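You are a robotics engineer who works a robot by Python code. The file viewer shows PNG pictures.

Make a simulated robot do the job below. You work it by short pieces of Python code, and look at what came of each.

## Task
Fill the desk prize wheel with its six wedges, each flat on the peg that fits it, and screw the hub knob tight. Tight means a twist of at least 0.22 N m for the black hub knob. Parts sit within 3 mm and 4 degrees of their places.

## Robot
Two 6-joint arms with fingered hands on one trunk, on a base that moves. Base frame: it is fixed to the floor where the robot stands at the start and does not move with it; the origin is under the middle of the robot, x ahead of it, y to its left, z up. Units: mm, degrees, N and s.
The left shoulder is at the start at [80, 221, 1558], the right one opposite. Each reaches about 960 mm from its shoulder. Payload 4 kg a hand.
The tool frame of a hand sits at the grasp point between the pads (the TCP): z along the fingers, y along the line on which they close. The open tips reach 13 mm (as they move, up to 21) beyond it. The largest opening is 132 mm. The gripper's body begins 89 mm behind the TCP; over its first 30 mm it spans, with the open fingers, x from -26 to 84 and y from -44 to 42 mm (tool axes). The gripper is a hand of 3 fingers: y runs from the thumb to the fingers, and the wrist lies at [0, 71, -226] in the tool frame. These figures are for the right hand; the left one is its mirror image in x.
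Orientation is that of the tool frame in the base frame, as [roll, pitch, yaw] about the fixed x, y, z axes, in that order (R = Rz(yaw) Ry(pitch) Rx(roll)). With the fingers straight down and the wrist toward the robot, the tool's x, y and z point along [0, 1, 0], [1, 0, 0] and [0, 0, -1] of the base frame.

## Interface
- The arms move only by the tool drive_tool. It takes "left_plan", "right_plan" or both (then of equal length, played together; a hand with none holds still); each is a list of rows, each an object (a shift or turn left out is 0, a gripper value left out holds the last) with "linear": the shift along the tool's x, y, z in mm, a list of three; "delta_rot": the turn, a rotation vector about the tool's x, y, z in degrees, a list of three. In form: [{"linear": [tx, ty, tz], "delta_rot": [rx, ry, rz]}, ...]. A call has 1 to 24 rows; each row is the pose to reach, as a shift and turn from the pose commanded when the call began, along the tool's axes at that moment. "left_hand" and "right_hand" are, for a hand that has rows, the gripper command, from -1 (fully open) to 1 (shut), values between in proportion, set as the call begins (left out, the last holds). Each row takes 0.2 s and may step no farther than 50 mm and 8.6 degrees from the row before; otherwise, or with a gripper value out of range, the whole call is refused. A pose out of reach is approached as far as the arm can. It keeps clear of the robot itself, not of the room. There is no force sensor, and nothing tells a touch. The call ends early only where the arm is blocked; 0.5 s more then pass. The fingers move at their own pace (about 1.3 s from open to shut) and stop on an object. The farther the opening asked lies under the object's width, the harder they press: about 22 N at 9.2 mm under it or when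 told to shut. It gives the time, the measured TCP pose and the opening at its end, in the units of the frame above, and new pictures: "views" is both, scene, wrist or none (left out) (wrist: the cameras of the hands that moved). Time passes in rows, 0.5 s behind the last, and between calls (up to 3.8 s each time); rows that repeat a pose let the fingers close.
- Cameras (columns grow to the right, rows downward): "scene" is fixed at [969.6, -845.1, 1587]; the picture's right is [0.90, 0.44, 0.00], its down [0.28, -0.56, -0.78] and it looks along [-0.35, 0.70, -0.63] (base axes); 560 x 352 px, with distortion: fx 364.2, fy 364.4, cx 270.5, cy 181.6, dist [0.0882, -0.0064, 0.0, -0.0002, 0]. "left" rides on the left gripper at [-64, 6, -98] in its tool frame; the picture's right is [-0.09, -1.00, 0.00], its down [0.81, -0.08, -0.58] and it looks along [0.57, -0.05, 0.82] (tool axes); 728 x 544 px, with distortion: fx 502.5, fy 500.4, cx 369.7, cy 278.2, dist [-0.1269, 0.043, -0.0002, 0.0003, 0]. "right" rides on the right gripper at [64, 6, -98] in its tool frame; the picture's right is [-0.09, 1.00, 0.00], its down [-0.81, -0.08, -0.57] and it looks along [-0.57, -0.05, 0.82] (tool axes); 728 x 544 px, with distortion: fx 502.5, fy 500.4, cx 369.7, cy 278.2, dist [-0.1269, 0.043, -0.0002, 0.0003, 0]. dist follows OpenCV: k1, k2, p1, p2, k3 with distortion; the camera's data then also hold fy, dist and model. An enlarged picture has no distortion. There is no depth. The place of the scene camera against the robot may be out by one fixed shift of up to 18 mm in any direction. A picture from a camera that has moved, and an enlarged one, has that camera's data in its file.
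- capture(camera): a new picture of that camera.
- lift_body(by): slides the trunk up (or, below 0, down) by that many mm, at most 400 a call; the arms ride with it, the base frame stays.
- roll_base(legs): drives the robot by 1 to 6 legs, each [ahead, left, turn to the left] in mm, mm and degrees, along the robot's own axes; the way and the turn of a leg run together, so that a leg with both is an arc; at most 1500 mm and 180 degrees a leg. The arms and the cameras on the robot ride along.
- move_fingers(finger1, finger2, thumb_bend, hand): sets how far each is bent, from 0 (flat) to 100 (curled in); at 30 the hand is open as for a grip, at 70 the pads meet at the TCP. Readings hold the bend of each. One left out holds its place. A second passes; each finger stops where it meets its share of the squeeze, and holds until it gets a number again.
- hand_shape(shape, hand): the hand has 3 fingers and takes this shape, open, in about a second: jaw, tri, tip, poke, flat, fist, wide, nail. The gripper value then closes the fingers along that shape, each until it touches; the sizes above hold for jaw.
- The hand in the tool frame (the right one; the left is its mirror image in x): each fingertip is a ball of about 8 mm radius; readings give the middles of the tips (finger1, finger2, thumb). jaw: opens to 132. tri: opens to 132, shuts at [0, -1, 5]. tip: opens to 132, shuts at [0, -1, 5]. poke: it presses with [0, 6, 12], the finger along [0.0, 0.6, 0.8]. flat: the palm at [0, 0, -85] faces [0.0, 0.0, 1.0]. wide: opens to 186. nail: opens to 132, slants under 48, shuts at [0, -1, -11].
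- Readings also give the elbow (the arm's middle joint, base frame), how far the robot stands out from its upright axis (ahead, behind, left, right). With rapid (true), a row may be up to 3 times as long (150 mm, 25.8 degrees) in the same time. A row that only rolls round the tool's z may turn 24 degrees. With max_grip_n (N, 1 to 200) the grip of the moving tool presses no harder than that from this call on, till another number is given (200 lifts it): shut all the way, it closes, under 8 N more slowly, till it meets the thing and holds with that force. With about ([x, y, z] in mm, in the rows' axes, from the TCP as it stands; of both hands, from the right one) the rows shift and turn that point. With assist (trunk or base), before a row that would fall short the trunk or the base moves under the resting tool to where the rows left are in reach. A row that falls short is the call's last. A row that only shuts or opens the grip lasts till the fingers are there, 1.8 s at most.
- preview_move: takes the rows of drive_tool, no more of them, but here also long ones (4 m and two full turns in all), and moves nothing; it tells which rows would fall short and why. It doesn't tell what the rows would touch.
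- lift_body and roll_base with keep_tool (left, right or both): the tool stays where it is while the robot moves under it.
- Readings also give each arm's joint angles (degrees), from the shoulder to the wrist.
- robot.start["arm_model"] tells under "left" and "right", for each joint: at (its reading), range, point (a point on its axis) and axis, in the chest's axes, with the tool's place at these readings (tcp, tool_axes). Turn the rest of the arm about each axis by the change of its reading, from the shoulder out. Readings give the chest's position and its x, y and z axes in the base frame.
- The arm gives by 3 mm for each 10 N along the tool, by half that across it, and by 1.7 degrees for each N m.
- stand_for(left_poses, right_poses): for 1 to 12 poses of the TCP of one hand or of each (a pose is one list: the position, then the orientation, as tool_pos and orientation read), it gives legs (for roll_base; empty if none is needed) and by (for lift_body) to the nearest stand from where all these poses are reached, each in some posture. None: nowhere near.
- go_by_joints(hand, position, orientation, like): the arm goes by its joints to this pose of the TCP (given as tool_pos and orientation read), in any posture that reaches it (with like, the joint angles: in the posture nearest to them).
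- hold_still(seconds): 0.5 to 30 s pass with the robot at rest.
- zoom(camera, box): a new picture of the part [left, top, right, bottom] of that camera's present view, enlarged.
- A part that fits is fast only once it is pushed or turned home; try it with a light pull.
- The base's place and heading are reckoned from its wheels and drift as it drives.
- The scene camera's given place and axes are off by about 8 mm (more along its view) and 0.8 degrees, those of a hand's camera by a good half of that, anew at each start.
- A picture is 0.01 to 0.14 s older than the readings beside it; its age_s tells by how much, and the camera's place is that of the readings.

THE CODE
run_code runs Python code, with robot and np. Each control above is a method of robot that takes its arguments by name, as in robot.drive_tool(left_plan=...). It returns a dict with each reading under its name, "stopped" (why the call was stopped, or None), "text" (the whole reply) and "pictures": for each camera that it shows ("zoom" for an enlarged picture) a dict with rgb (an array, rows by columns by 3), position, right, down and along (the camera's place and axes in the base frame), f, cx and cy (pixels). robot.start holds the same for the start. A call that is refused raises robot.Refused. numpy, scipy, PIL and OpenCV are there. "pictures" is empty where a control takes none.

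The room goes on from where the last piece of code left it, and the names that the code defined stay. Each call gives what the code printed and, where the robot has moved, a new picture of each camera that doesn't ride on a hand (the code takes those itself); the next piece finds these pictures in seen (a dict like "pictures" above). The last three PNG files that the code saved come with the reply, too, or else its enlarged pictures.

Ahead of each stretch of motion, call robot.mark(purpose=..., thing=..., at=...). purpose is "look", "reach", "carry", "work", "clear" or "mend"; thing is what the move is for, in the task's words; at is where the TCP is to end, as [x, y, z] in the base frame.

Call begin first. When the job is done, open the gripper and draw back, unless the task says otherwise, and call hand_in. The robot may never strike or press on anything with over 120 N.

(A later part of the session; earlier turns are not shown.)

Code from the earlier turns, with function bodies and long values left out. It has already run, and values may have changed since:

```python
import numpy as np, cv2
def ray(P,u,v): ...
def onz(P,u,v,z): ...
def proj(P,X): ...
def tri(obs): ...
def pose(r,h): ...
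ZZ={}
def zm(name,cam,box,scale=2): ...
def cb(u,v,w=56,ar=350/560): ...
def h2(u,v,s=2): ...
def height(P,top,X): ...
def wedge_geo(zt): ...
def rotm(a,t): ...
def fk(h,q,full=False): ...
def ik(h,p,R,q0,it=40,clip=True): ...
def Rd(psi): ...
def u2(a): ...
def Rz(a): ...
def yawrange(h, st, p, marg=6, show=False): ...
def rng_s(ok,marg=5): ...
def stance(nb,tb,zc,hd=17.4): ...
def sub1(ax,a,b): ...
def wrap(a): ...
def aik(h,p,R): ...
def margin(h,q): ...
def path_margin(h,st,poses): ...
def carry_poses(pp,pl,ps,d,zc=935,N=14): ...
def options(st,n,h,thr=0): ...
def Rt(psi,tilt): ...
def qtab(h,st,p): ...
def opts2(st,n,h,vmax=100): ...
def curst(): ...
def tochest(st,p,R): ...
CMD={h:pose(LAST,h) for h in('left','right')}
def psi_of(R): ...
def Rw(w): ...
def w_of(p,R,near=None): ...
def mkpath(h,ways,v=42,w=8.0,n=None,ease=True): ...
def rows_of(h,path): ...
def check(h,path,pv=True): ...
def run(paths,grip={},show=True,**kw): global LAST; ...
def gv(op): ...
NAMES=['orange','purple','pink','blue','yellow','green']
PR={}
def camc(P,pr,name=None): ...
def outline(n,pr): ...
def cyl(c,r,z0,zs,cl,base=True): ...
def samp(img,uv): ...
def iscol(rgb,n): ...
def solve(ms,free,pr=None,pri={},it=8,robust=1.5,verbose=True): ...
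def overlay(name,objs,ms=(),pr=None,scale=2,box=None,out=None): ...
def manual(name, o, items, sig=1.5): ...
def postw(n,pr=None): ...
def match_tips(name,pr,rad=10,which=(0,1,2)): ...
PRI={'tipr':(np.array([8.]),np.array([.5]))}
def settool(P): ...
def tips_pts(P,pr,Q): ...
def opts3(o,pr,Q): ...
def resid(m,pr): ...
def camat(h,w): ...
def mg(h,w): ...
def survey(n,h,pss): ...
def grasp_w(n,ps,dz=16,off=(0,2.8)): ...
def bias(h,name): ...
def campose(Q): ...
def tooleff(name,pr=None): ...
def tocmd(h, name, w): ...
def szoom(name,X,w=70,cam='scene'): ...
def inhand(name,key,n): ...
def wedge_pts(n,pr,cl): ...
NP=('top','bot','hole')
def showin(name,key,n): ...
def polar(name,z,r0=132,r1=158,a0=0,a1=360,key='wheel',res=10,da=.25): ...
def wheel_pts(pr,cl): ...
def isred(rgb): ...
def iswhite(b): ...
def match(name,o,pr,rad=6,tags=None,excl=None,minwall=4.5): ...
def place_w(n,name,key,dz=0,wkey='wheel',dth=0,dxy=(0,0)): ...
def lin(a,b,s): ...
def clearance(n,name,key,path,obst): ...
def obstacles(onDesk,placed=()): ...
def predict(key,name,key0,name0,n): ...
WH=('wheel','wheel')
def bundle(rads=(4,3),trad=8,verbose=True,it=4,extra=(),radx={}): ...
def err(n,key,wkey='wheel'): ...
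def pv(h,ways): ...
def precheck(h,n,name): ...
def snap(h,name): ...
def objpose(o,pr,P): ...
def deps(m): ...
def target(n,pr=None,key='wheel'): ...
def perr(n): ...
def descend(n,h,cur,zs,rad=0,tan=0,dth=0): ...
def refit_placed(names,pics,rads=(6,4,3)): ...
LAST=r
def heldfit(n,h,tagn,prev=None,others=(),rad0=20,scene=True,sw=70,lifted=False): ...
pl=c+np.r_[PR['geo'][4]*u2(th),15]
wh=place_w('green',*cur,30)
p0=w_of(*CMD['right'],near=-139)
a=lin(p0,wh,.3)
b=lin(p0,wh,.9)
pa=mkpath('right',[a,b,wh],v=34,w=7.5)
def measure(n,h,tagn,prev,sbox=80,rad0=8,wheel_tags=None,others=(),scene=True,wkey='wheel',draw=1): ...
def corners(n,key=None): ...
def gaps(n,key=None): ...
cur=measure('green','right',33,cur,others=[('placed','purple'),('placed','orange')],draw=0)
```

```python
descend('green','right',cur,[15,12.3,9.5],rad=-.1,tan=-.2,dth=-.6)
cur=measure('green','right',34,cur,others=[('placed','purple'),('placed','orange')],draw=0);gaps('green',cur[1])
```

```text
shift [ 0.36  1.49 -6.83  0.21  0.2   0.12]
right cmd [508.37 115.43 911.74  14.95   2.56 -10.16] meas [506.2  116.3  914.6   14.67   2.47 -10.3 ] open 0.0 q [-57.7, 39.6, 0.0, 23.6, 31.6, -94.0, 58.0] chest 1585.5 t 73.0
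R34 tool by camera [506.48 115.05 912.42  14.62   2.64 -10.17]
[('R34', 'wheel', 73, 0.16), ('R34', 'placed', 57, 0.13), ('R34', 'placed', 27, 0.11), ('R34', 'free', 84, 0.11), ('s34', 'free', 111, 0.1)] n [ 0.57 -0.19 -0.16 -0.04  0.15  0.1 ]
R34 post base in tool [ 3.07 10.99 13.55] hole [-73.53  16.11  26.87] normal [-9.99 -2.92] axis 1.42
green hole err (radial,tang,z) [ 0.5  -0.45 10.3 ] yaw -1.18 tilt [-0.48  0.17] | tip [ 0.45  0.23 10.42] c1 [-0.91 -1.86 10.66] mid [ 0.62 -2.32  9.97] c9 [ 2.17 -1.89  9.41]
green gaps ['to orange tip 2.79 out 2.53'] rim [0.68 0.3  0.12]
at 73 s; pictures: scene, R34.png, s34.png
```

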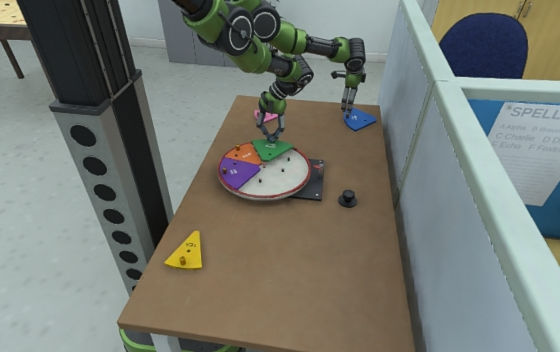

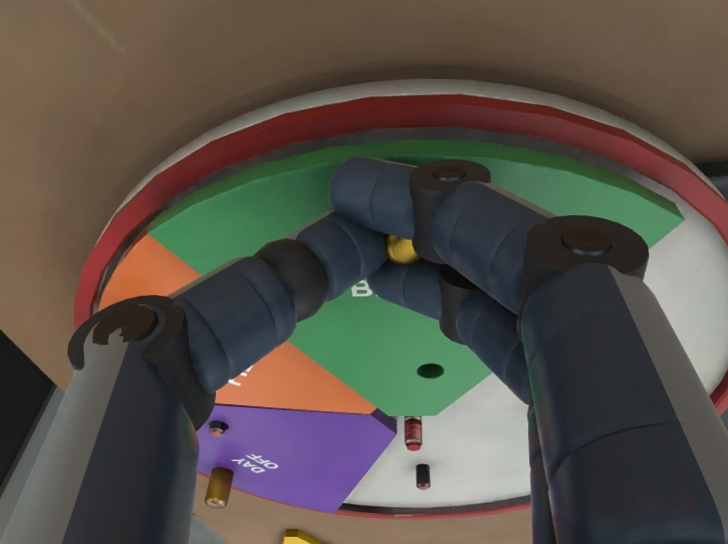

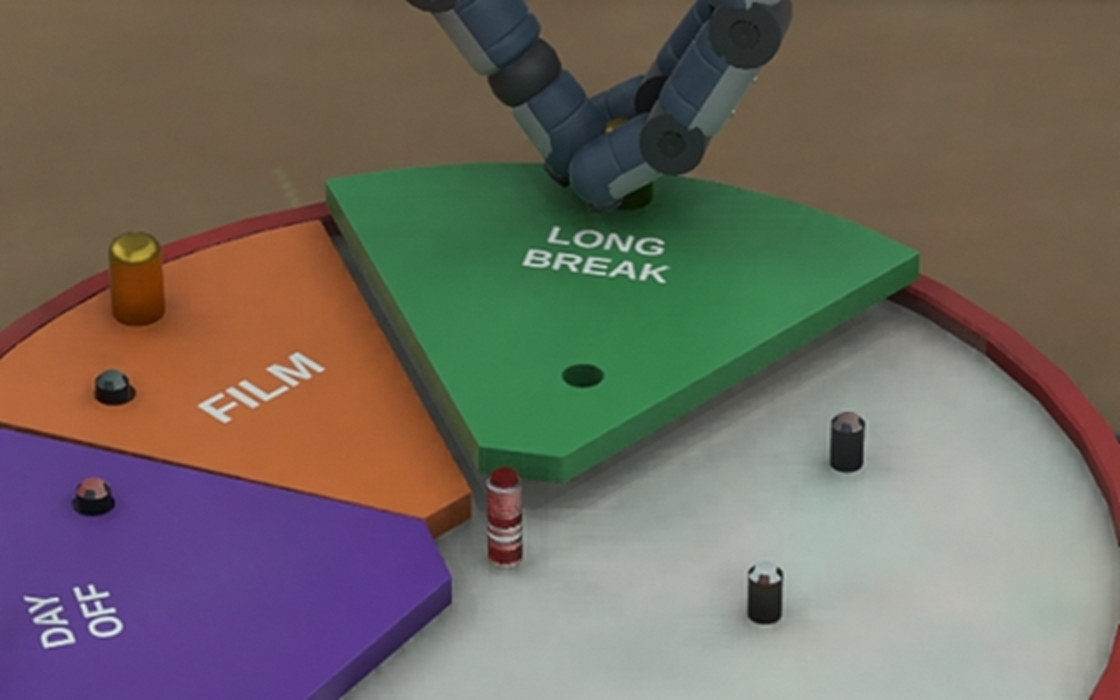

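```python
descend('green','right',cur,[9.8,9],rad=-.1,tan=-.15,dth=-.55)
cur=measure('green','right',35,cur,others=[('placed','purple'),('placed','orange')],draw=0);gaps('green',cur[1])
```

```text
shift [-0.8  -1.05 -0.93  0.68  0.47  0.19]
right cmd [507.57 114.38 910.82  15.63   3.03  -9.97] meas [505.6  114.5  913.    15.62   3.17  -9.91] open 0.0 q [-57.6, 39.9, 0.0, 22.8, 31.7, -94.2, 56.6] chest 1585.5 t 73.6
R35 tool by camera [504.4  114.53 912.53  15.69   3.16  -9.82]
[('R35', 'wheel', 69, 0.29), ('R35', 'placed', 55, 0.15), ('R35', 'placed', 27, 0.12), ('R35', 'free', 87, 0.12), ('s35', 'free', 109, 0.09)] n [1.58 0.   1.12 0.02 0.08 0.08]
R35 post base in tool [ 3.05 11.03 13.58] hole [-73.56  16.14  26.88] normal [-9.98 -2.94] axis 1.42
green hole err (radial,tang,z) [-0.14 -0.25  8.81] yaw -0.21 tilt [ 0.1  -0.21] | tip [-0.15 -0.13  8.68] c1 [-0.38 -0.5   8.95] mid [-0.11 -0.58  9.16] c9 [ 0.16 -0.5   9.21]
green gaps ['to orange tip 2.57 out 0.27'] rim [0.96 1.01 1.03]
at 74 s; pictures: scene, R35.png, s35.png
```

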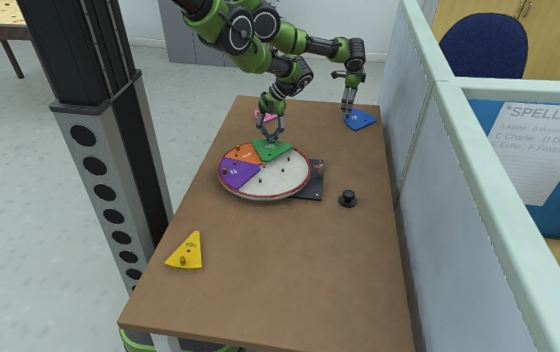

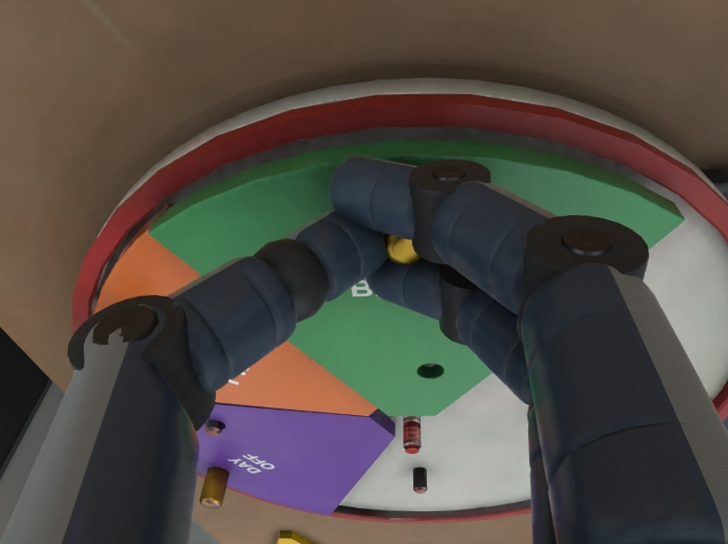

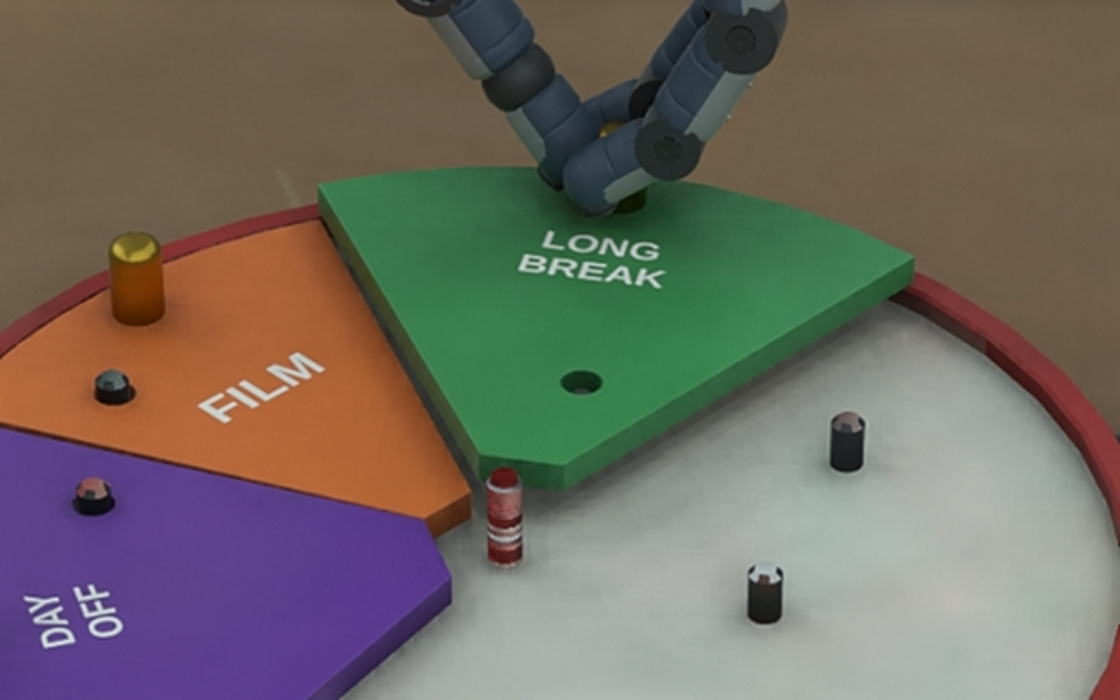

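```python
def lift(by):
    global LAST
    z0=LAST['chest position'][2];r=robot.lift_body(by=by);LAST=r
    for h in CMD:CMD[h]=(CMD[h][0]+[0,0,by],CMD[h][1])
    print('lift',r['stopped'],r['chest position'][2]-z0,[(h,w_of(*CMD[h]),w_of(*pose(r,h))) for h in CMD],r['time_s'])
lift(-9.3)
cur=measure('green','right',36,cur,others=[('placed','purple'),('placed','orange')],draw=0);gaps('green',cur[1])
```

```text
lift None -8.200000000000045 [('left', array([680.07, 463.73, 898.79, -88.  ,   0.  ,   0.  ]), array([678.1, 463.1, 897.1, -88. ,   0. ,  -0.2])), ('right', array([507.57, 114.38, 901.52,  15.63,   3.03,  -9.97]), array([505.6 , 115.7 , 906.1 ,  15.72,   3.17, -10.01]))] 74.4
R36 tool by camera [503.94 116.09 904.6   15.72   3.06  -9.89]
[('R36', 'wheel', 60, 0.29), ('R36', 'placed', 50, 0.15), ('R36', 'placed', 22, 0.11), ('R36', 'free', 13, 0.91), ('s36', 'free', 46, 0.4)] n [ 1.03  0.39  0.92 -0.05  0.17 -0.02]
R36 post base in tool [ 1.24 10.33 12.66] hole [-76.06  16.06  20.55] normal [-5.82 -0.07] axis 0.95
green hole err (radial,tang,z) [-0.06 -0.37  8.25] yaw 0.53 tilt [2.81 4.16] | tip [ 0.05 -0.73 10.48] c1 [ 0.26  0.47 -0.07] mid [-0.36  0.61  2.03] c9 [-0.86  0.29  7.25]
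green gaps ['to orange tip 2.50 out -1.53'] rim [1.6  1.82 1.76]
at 74 s; pictures: scene, R36.png, s36.png
```

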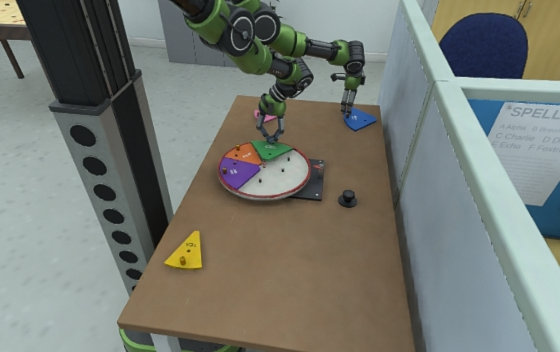

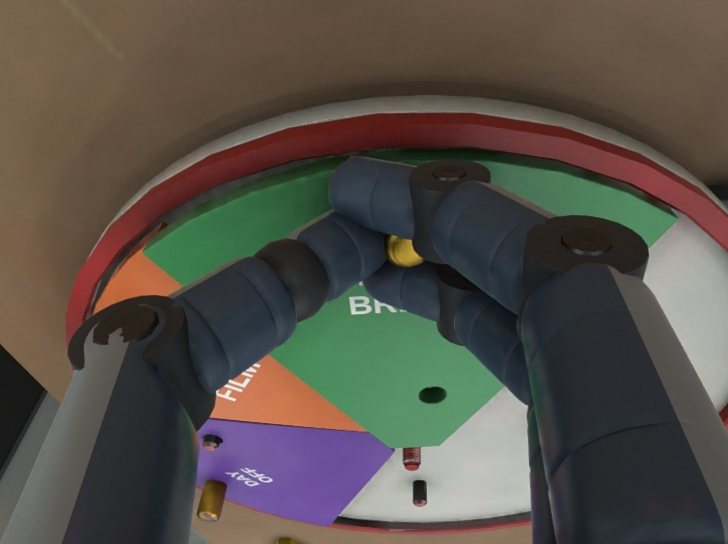

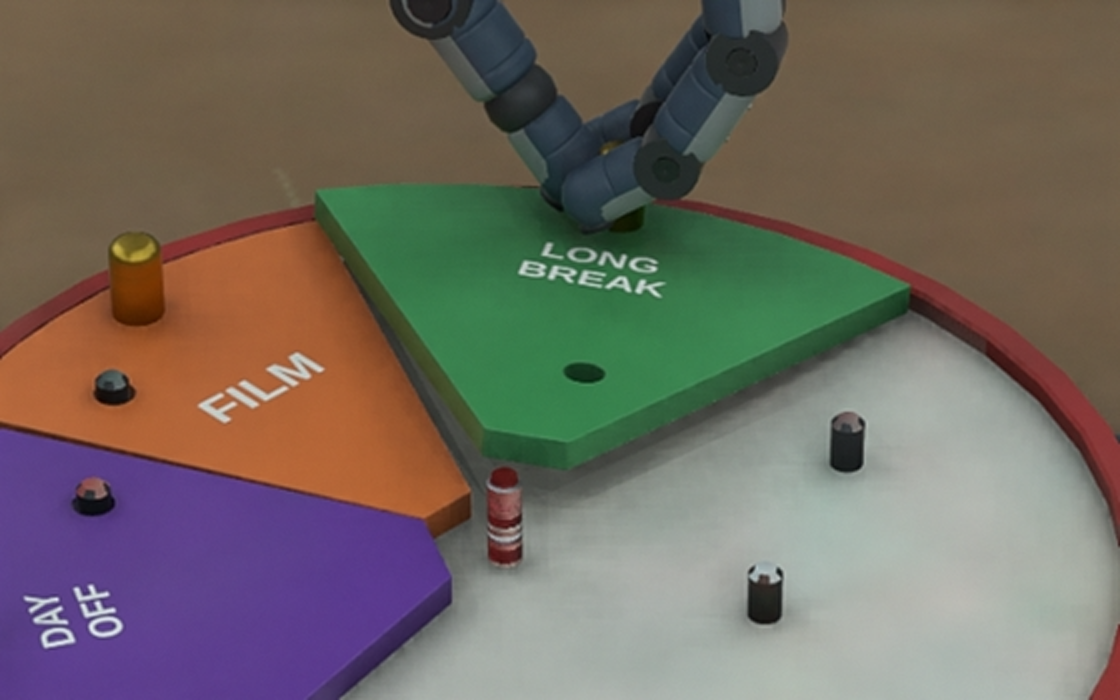

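```python
def refit_manual(n,cur,hand_items,scene_items,others):
    name,key=cur;sn='s'+key[1:];o=('free',n,key)
    mm=[manual(name,o,hand_items),manual(sn,o,[(k,*h2(u,v)) for k,u,v in scene_items])]
    solve(mm,[key],verbose=False)
    L=[(name,WH,None)]+[(name,x,('top','post')) for x in others]+[(name,o,NP),(sn,o,NP)]
    for rad in(5,4,3):
        ms=[match(a,b,PR,rad,c) for a,b,c in L];solve(ms,[key,'n_'+name],pri=PRI,verbose=False)
    print([(m['name'],m['o'][0],len(m['uv']),round(float(np.median(np.abs(resid(m,PR)))*m['sig']),2) if len(m['uv']) else None) for m in ms],'n',PR['n_'+name])
    showin(name,key,n);err(n,key);gaps(n,key);overlay(name,[o,WH]+list(others),ms)
OTH=[('placed','purple'),('placed','orange')]
refit_manual('green',cur,[(9,143,250),(1,675,214),(10,398,447),(0,438,446),('hole',432,395)],[(9,316,191),(1,910,288),(10,484,429),(0,568,443),('hole',584,372)],OTH)
refit_placed(['orange','purple'],['s36','R36']);gaps('green',cur[1])
```

```text
[('R36', 'wheel', 61, 0.26), ('R36', 'placed', 51, 0.16), ('R36', 'placed', 23, 0.12), ('R36', 'free', 59, 0.11), ('s36', 'free', 109, 0.09)] n [1.58 0.56 0.59 0.   0.08 0.05]
R36 post base in tool [ 1.23 10.37 12.82] hole [-76.32  16.09  17.7 ] normal [-3.59  0.18] axis 0.95
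green hole err (radial,tang,z) [ 0.32 -0.78 11.29] yaw 0.46 tilt [3.03 6.35] | tip [ 0.53 -1.14 14.75] c1 [0.23 0.06 0.1 ] mid [-0.28  0.19  1.65] c9 [-0.53 -0.15  7.97]
green gaps ['to orange tip 2.96 out -1.15'] rim [1.66 2.03 1.94]
[('s36', 54), ('R36', 23)] orange hole err (radial,tang,z) [-0.55 -0.14  0.  ] yaw -1.26 tilt [0. 0.] | tip [-1.27  1.79  0.  ] c1 [-2.42 -0.61  0.  ] mid [-1.13 -0.91  0.  ] c9 [ 0.16 -0.64  0.  ]
[('s36', 41), ('R36', 51)] purple hole err (radial,tang,z) [-0.63 -0.18  0.  ] yaw -0.40 tilt [0. 0.] | tip [-0.42  0.32  0.  ] c1 [-0.94 -0.36  0.  ] mid [-0.35 -0.56  0.  ] c9 [ 0.25 -0.36  0.  ]
green gaps ['to orange tip 2.94 out -1.08'] rim [1.66 2.03 1.94]
at 74 s; pictures: ov_R36.png
```

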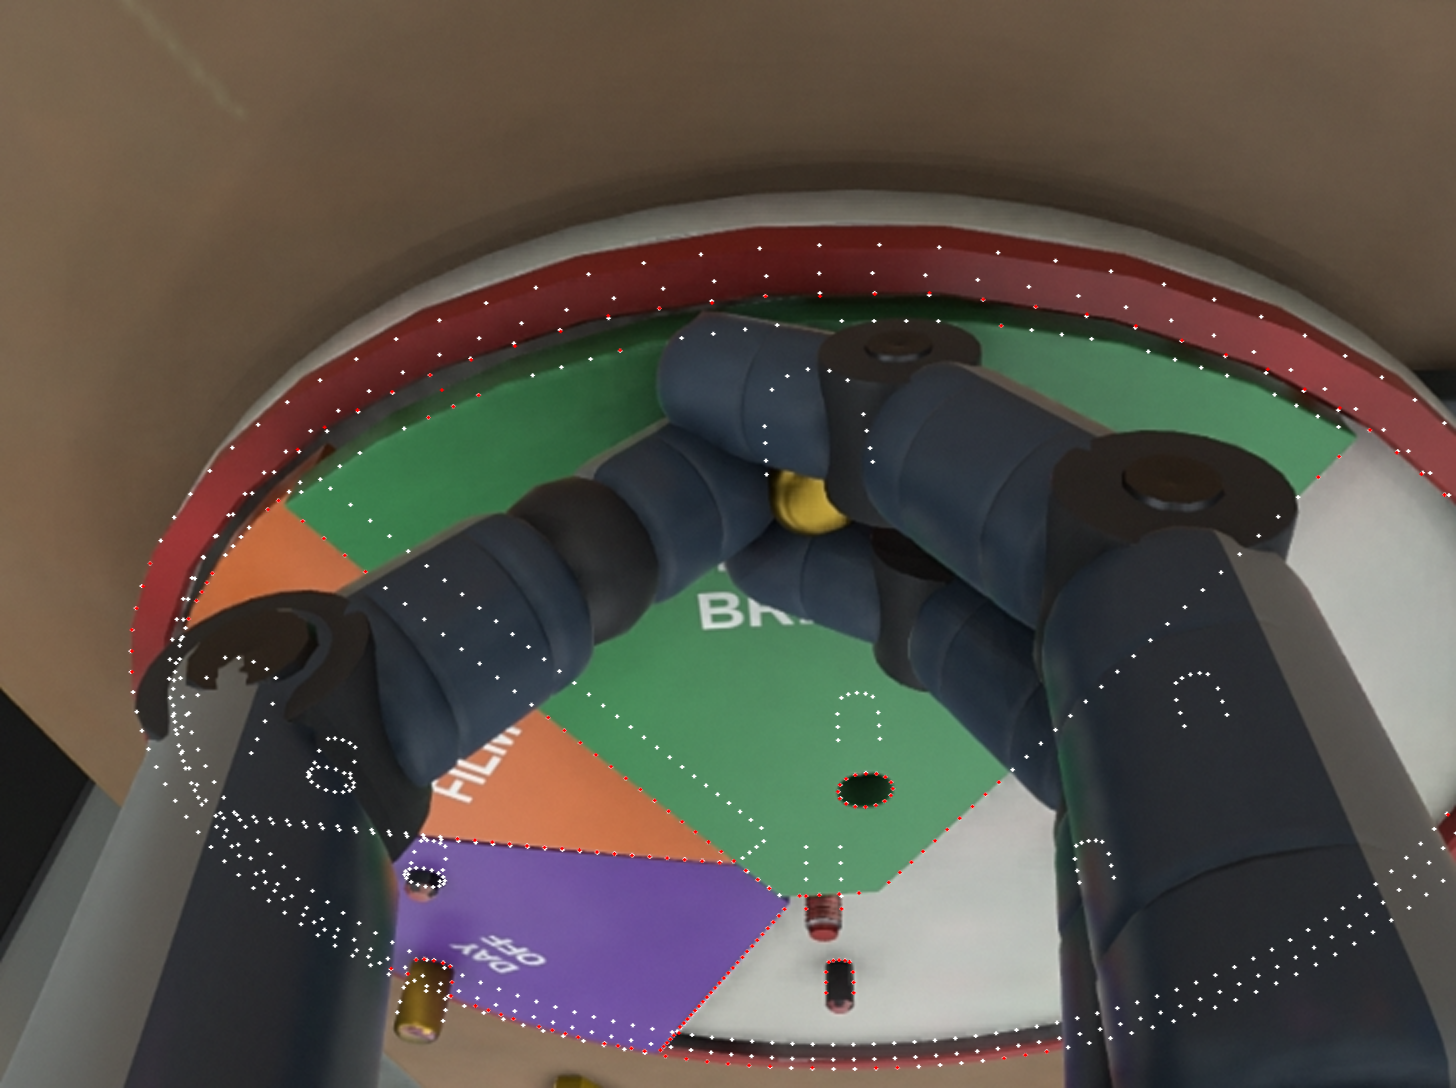

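```python
robot.mark(purpose='mend',thing='green wedge',at=[float(x) for x in pl])
w0=w_of(*CMD['right']);c,th=target('green')
w2=tocmd('right',cur[0],place_w('green',*cur,9.5,dxy=-.1*u2(th)-.2*u2(th+90),dth=-.9));print(w0,w2,mg('right',w2))
run({'right':[lin(w0,w2,.3),lin(w0,w2,.7),w2]})
cur=measure('green','right',37,cur,others=OTH,draw=1,rad0=20);gaps('green',cur[1])
```

```text
[507.57 114.38 901.52  15.63   3.03  -9.97] [508.57 113.59 907.42  14.16  -0.1   -3.67] (17.6, array([-57.,  29.,  45.,  33., -97.,  59.]))
right cmd [508.57 113.59 907.42  14.16  -0.1   -3.67] meas [506.2 112.4 908.9  14.2  -0.1  -3.5] open 0.0 q [-57.2, 27.4, 0.0, 47.7, 32.8, -98.2, 60.0] chest 1577.3 t 75.6
R37 tool by camera [504.68 112.71 909.97  14.17  -0.    -3.49]
[('R37', 'wheel', 56, 0.3), ('R37', 'placed', 32, 0.12), ('R37', 'placed', 25, 0.11), ('R37', 'free', 89, 0.15), ('s37', 'free', 103, 0.15)] n [2.49 0.19 0.57 0.18 0.04 0.1 ]
R37 post base in tool [ 2.26 11.55 13.35] hole [-75.02  15.55  22.43] normal [-6.88 -4.07] axis 2.22
green hole err (radial,tang,z) [-1.    0.57  3.35] yaw -2.44 tilt [-4.04 -3.76] | tip [-1.03  1.89  1.41] c1 [-4.23 -1.96 12.63] mid [-0.96 -3.09  8.78] c9 [ 2.44 -2.48  2.12]
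green gaps ['to orange tip 1.54 out 3.91'] rim [2.72 1.37 0.02]
at 76 s; pictures: scene, R37.png, s37.png, ov_R37.png
```

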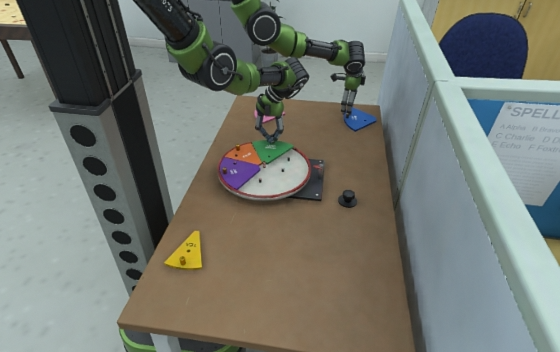

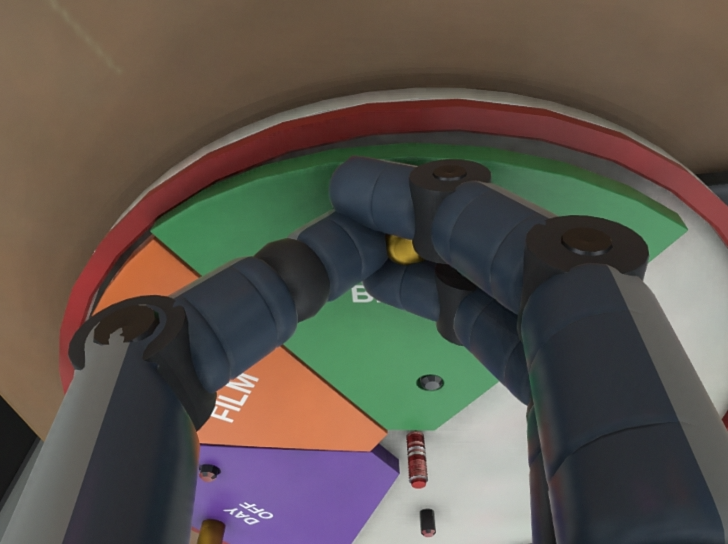

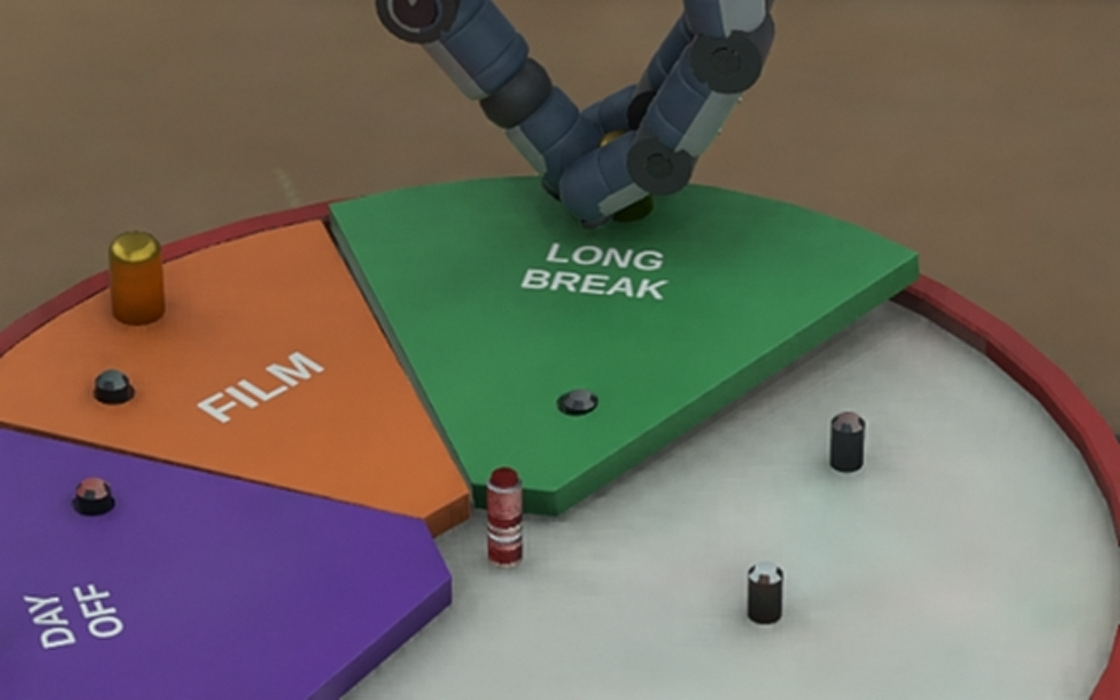

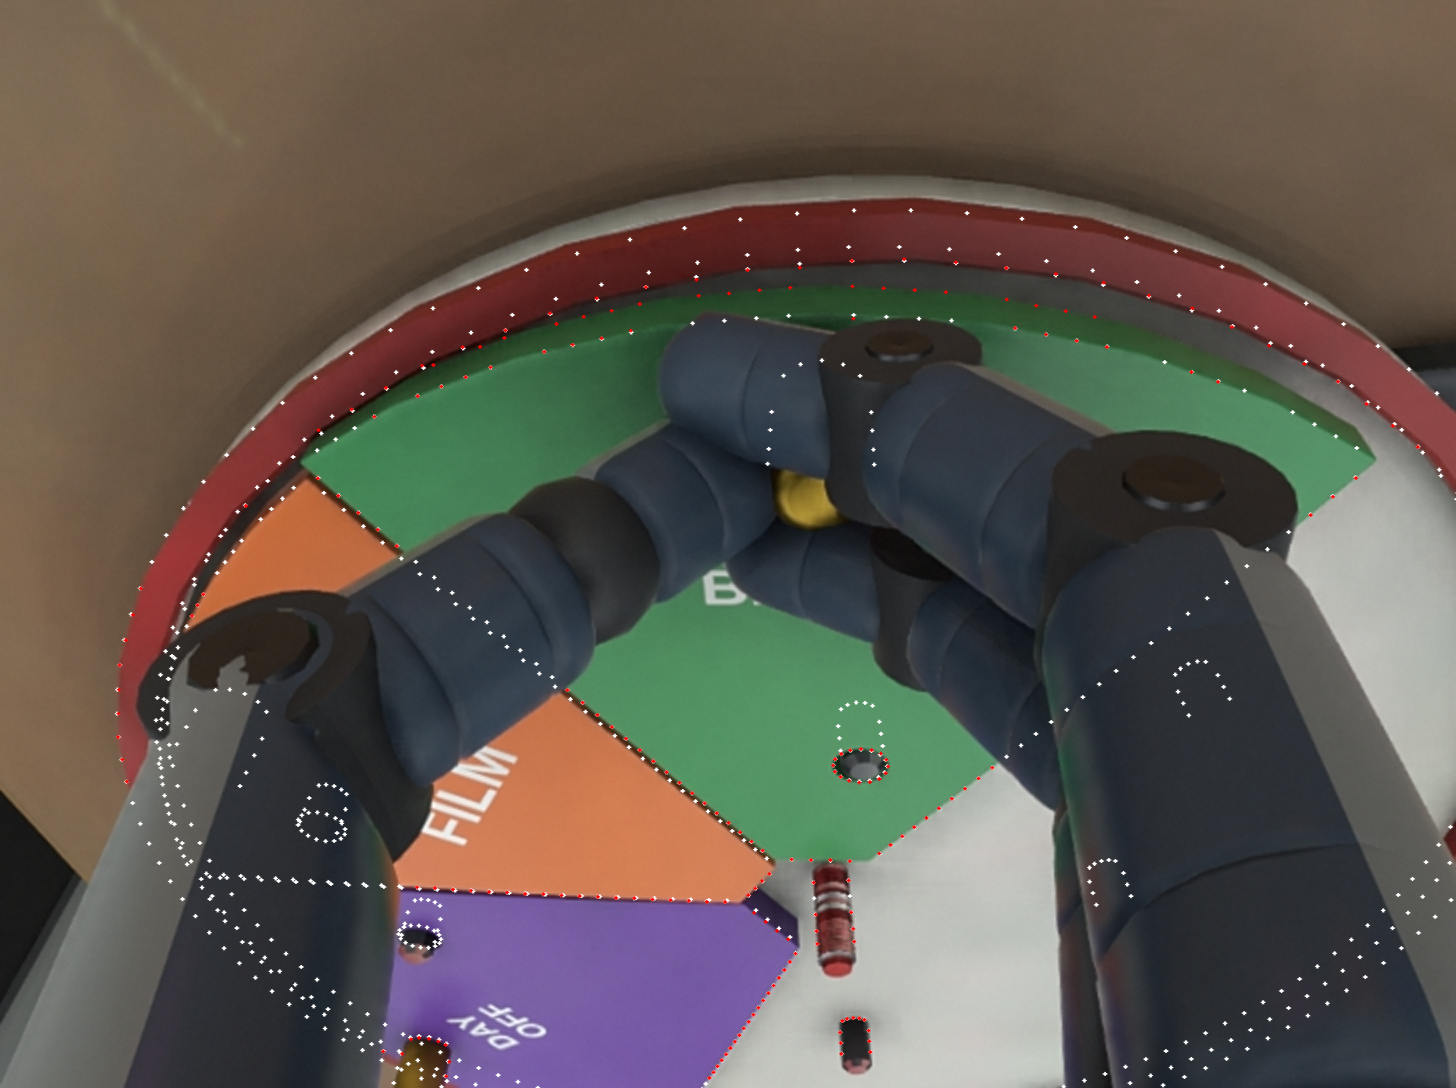

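```python
robot.mark(purpose='carry',thing='green wedge',at=[float(x) for x in pl])
w0=w_of(*CMD['right'])
w1=tocmd('right',cur[0],place_w('green',*cur,2,dxy=-.3*u2(th),dth=-1.2));w2=tocmd('right',cur[0],place_w('green',*cur,-.7,dxy=0*u2(th),dth=-.1));print(w0,w1,w2,mg('right',w2))
run({'right':[lin(w0,w1,.35),lin(w0,w1,.7),w1,lin(w1,w2,.5),w2]})
cur=measure('green','right',38,cur,others=OTH,draw=1,rad0=14);refit_placed(['orange','purple'],['s38','R38']);gaps('green',cur[1])
```

```text
[508.57 113.59 907.42  14.16  -0.1   -3.67] [508.32 114.96 902.36  15.54   4.11  -7.25] [506.89 114.58 899.66  16.64   4.11  -7.25] (19.8, array([-56.,  40.,  22.,  33., -93.,  53.]))
right cmd [506.89 114.58 899.66  16.64   4.11  -7.25] meas [504.9  115.2  904.5   16.65   4.08  -7.11] open 0.0 q [-56.8, 37.1, 0.0, 28.0, 33.0, -95.8, 54.9] chest 1577.9 t 77.0
R38 tool by camera [505.27 114.01 902.38  16.53   4.05  -7.  ]
[('R38', 'wheel', 56, 0.33), ('R38', 'placed', 45, 0.08), ('R38', 'placed', 28, 0.09), ('R38', 'free', 60, 0.13), ('s38', 'free', 132, 0.16)] n [ 1.   -0.    0.2   0.05 -0.02  0.08]
R38 post base in tool [ 2.27 11.84 12.85] hole [-75.04  14.32  22.18] normal [-6.98 -3.97] axis 3.35
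green hole err (radial,tang,z) [-0.01  0.68  0.16] yaw -1.35 tilt [ 0.03 -0.04] | tip [-0.07  1.45  0.13] c1 [-1.62 -0.92  0.18] mid [ 0.13 -1.44  0.23] c9 [ 1.89 -0.96  0.25]
[('s38', 54), ('R38', 28)] orange hole err (radial,tang,z) [-0.28 -0.33  0.  ] yaw -1.60 tilt [0. 0.] | tip [-1.19  2.11  0.  ] c1 [-2.65 -0.92  0.  ] mid [-1.02 -1.3   0.  ] c9 [ 0.61 -0.96  0.  ]
[('s38', 38), ('R38', 45)] purple hole err (radial,tang,z) [-0.55 -0.11  0.  ] yaw -0.50 tilt [0. 0.] | tip [-0.3   0.51  0.  ] c1 [-0.95 -0.33  0.  ] mid [-0.2  -0.58  0.  ] c9 [ 0.54 -0.33  0.  ]
green gaps ['to orange tip 1.75 out 1.22'] rim [ 1.79  0.78 -0.18]
at 77 s; pictures: scene, R38.png, s38.png, ov_R38.png
```

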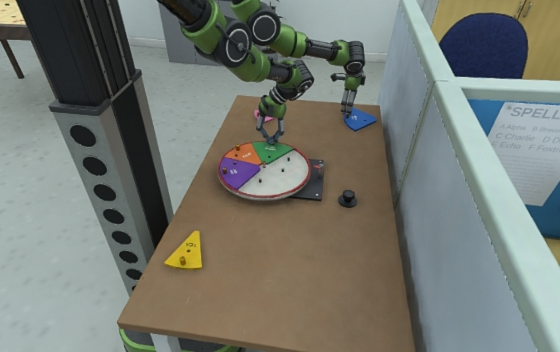

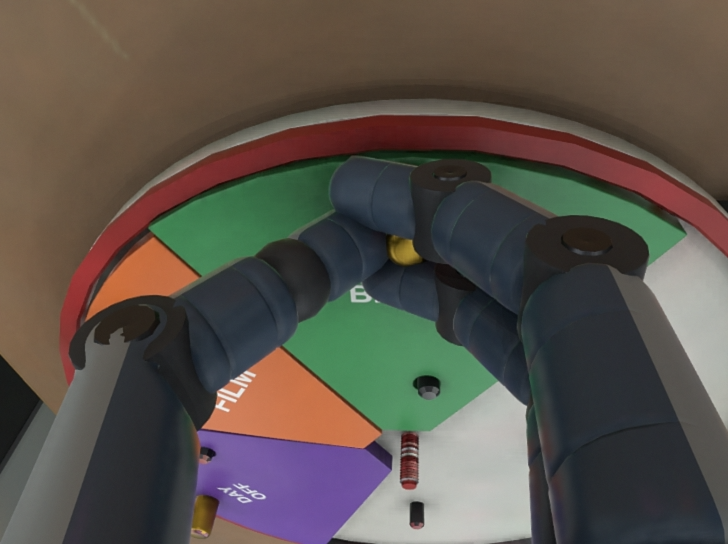

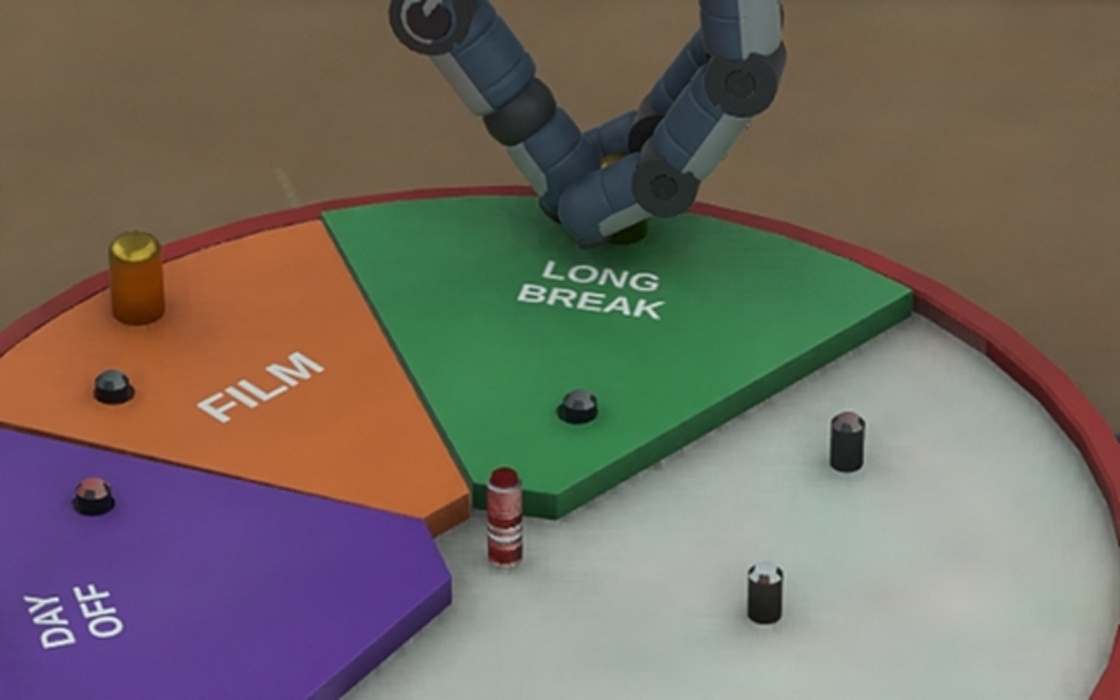

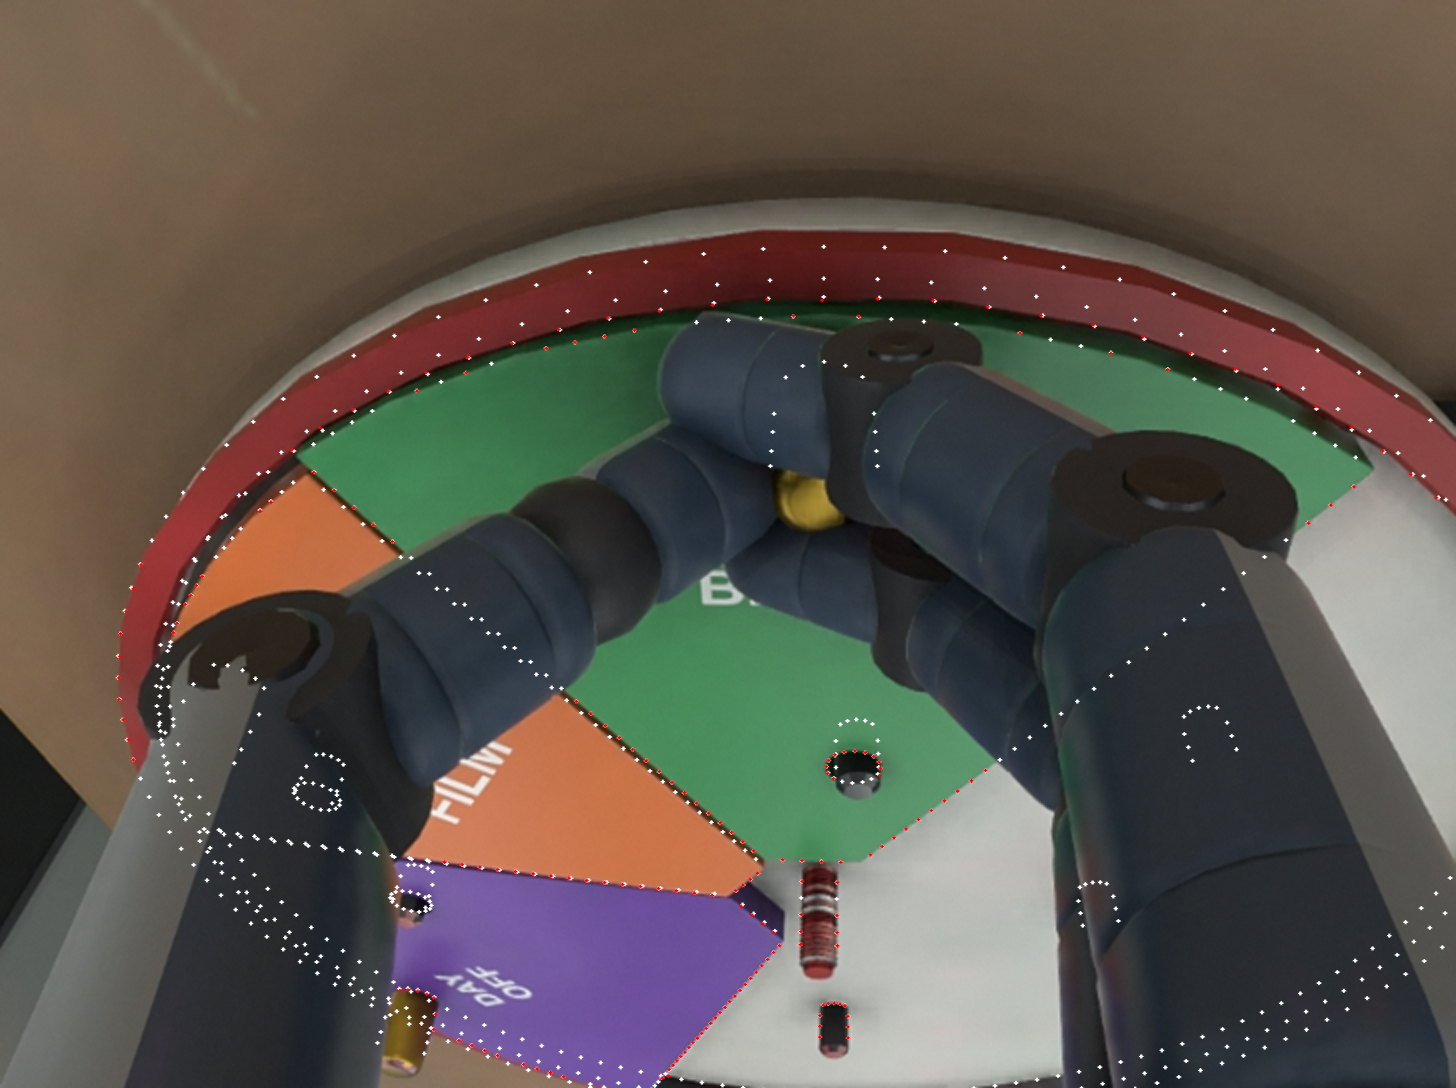

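```python
robot.mark(purpose='work',thing='green wedge',at=[float(x) for x in pl])
w0=w_of(*CMD['right']);w2=w0.copy();w2[:2]+=3.2*u2(th+90)-.2*u2(th);w2[2]+=1.2;w2[3]+=1.8
run({'right':[lin(w0,w2,.5),w2]})
cur=measure('green','right',39,cur,others=OTH,draw=0,rad0=10);refit_placed(['orange','purple'],['s39','R39']);gaps('green',cur[1])
```

```text
right cmd [503.84 113.6  900.86  18.44   4.11  -7.25] meas [501.8  114.4  903.5   18.54   4.18  -7.11] open 0.0 q [-57.3, 36.9, 0.0, 28.5, 32.2, -96.7, 54.0] chest 1577.7 t 77.8
R39 tool by camera [501.51 113.37 902.63  18.43   4.13  -7.09]
[('R39', 'wheel', 58, 0.32), ('R39', 'placed', 46, 0.05), ('R39', 'placed', 30, 0.79), ('R39', 'free', 60, 0.16), ('s39', 'free', 116, 0.08)] n [1.87 0.59 0.57 0.12 0.01 0.17]
R39 post base in tool [ 2.28 11.98 13.04] hole [-75.02  14.91  22.35] normal [-6.98 -3.94] axis 3.02
green hole err (radial,tang,z) [0.33 0.49 0.23] yaw 0.84 tilt [ 0.05 -0.  ] | tip [0.38 0.01 0.23] c1 [1.32 1.51 0.18] mid [0.22 1.81 0.25] c9 [-0.87  1.49  0.3 ]
[('s39', 53), ('R39', 31)] orange hole err (radial,tang,z) [-0.38  0.89  0.  ] yaw -0.11 tilt [0. 0.] | tip [-0.44  1.07  0.  ] c1 [-0.55  0.85  0.  ] mid [-0.43  0.82  0.  ] c9 [-0.31  0.85  0.  ]
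[('s39', 43), ('R39', 46)] purple hole err (radial,tang,z) [-0.66 -0.21  0.  ] yaw -0.40 tilt [0. 0.] | tip [-0.45  0.28  0.  ] c1 [-0.97 -0.39  0.  ] mid [-0.38 -0.59  0.  ] c9 [ 0.22 -0.39  0.  ]
green gaps ['to orange tip 2.25 out 0.24'] rim [0.6  0.69 0.85]
at 78 s; pictures: scene, R39.png, s39.png
```

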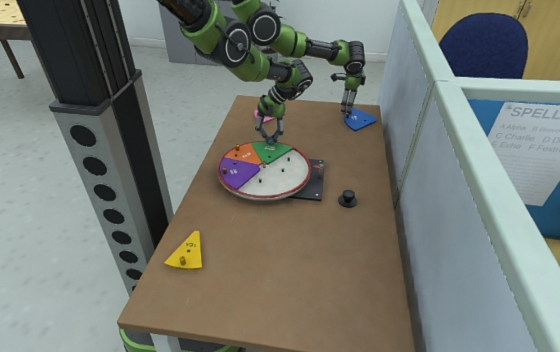

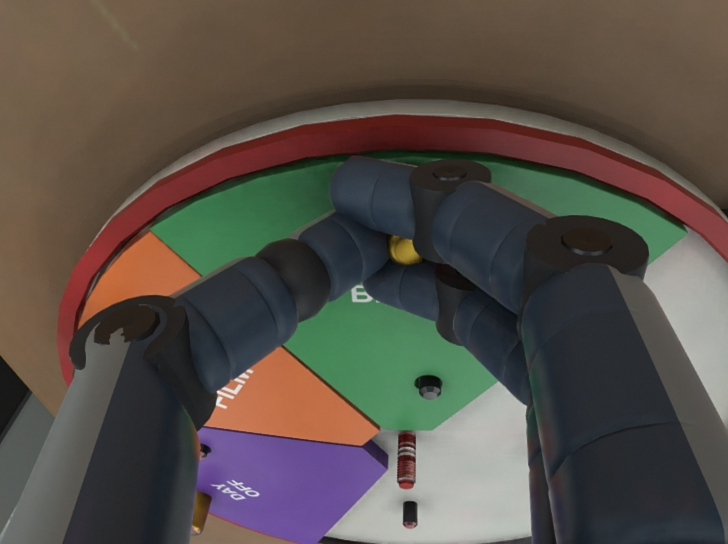

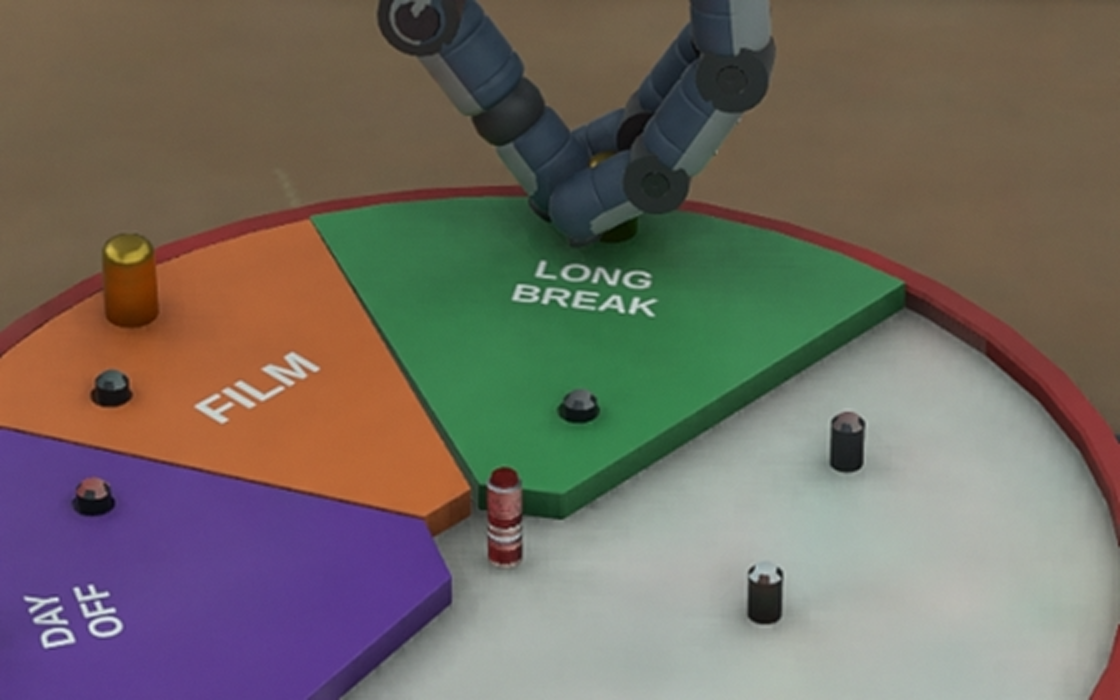

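```python
def pivot(h,pt,tilt,dz=0,n=3):
    pc,Rc=CMD[h];w0=w_of(pc,Rc);X=pc+Rc@np.array(pt);out=[]
    for s in np.linspace(0,1,n+1)[1:]:
        w=w0.copy();w[4:]=lin(w0[4:],np.array(tilt,float),s);w[:3]=X-Rw(w)@np.array(pt)+[0,0,dz*s];out.append(w)
    return out
w=w_of(*CMD['right']);robot.mark(purpose='clear',thing='green wedge',at=[float(w[0]),float(w[1]),float(w[2]+40)])
pa=pivot('right',[-2,11,2.5],[-1,1],n=4);check('right',pa,False)
run({'right':pa});print(LAST['right_fingertips'],LAST['right_bend'])
PR['_s']=PR['f39'].copy()
def measure_on(n,h,tagn,prevkey,others,draw=0,rad0=10):
    # wedge is on the wheel: start from its last world pose
    name=('R' if h=='right' else 'L')+str(tagn);key='f'+str(tagn);sn='s'+str(tagn)
    snap(h,name);PR[key]=PR[prevkey].copy();o=('free',n,key)
    c,th=target(n);szoom(sn,c+np.r_[60*u2(th),10],80)
    L=[(name,WH,None)]+[(name,x,('top','post')) for x in others]+[(name,o,NP),(sn,o,NP)]
    for rad in(rad0,rad0,6,4,3):
        ms=[match(a,b,PR,rad,c) for a,b,c in L]
        for m in ms:m['sig']*=rad/3
        solve(ms,[key,'n_'+name],pri=PRI,verbose=False)
    print([(m['name'],m['o'][0],len(m['uv']),round(float(np.median(np.abs(resid(m,PR)))*m['sig']),2) if len(m['uv']) else None) for m in ms],'n',PR['n_'+name])
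    showin(name,key,n);err(n,key);gaps(n,key)
    if draw: overlay(name,[o,WH]+list(others),ms)
    return name,key
cur=measure_on('green','right',40,cur[1],OTH,rad0=14)
```

```text
right 4 rows; margins [18, 17, 17, 18]
 q end [-56.77  25.54  48.85  32.34 -96.7   53.13]
right cmd [503.74 113.15 900.19  18.44  -1.     1.  ] meas [502.6  112.3  903.1   18.59  -0.8    1.  ] open 0.0 q [-57.2, 24.7, 0.0, 50.9, 32.5, -97.6, 53.9] chest 1577.8 t 79.1
[[11.8, 2.5, 2.8], [-12.5, 5.3, 2.9], [0.6, -1.1, 1.3]] [73.0, 72.0, 74.0]
R40 tool by camera [501.36 112.89 901.55  18.65  -0.72   1.07]
[('R40', 'wheel', 45, 0.77), ('R40', 'placed', 9, 0.82), ('R40', 'placed', 36, 0.8), ('R40', 'free', 51, 0.3), ('s40', 'free', 121, 0.46)] n [ 2.39  1.83  0.53  0.29 -0.19  0.  ]
R40 post base in tool [ 0.98 11.54 11.51] hole [-76.9   13.88  11.1 ] normal [0.36 1.93] axis 3.44
green hole err (radial,tang,z) [-0.01  0.07  1.  ] yaw 0.89 tilt [ 1.4  -0.93] | tip [ 0.04 -0.43  0.4 ] c1 [1.03 1.15 0.47] mid [-0.14  1.45  2.64] c9 [-1.31  1.09  4.11]
green gaps ['to orange tip 2.35 out 0.26'] rim [0.65 0.94 1.24]
at 79 s; pictures: scene, R40.png, s40.png
```

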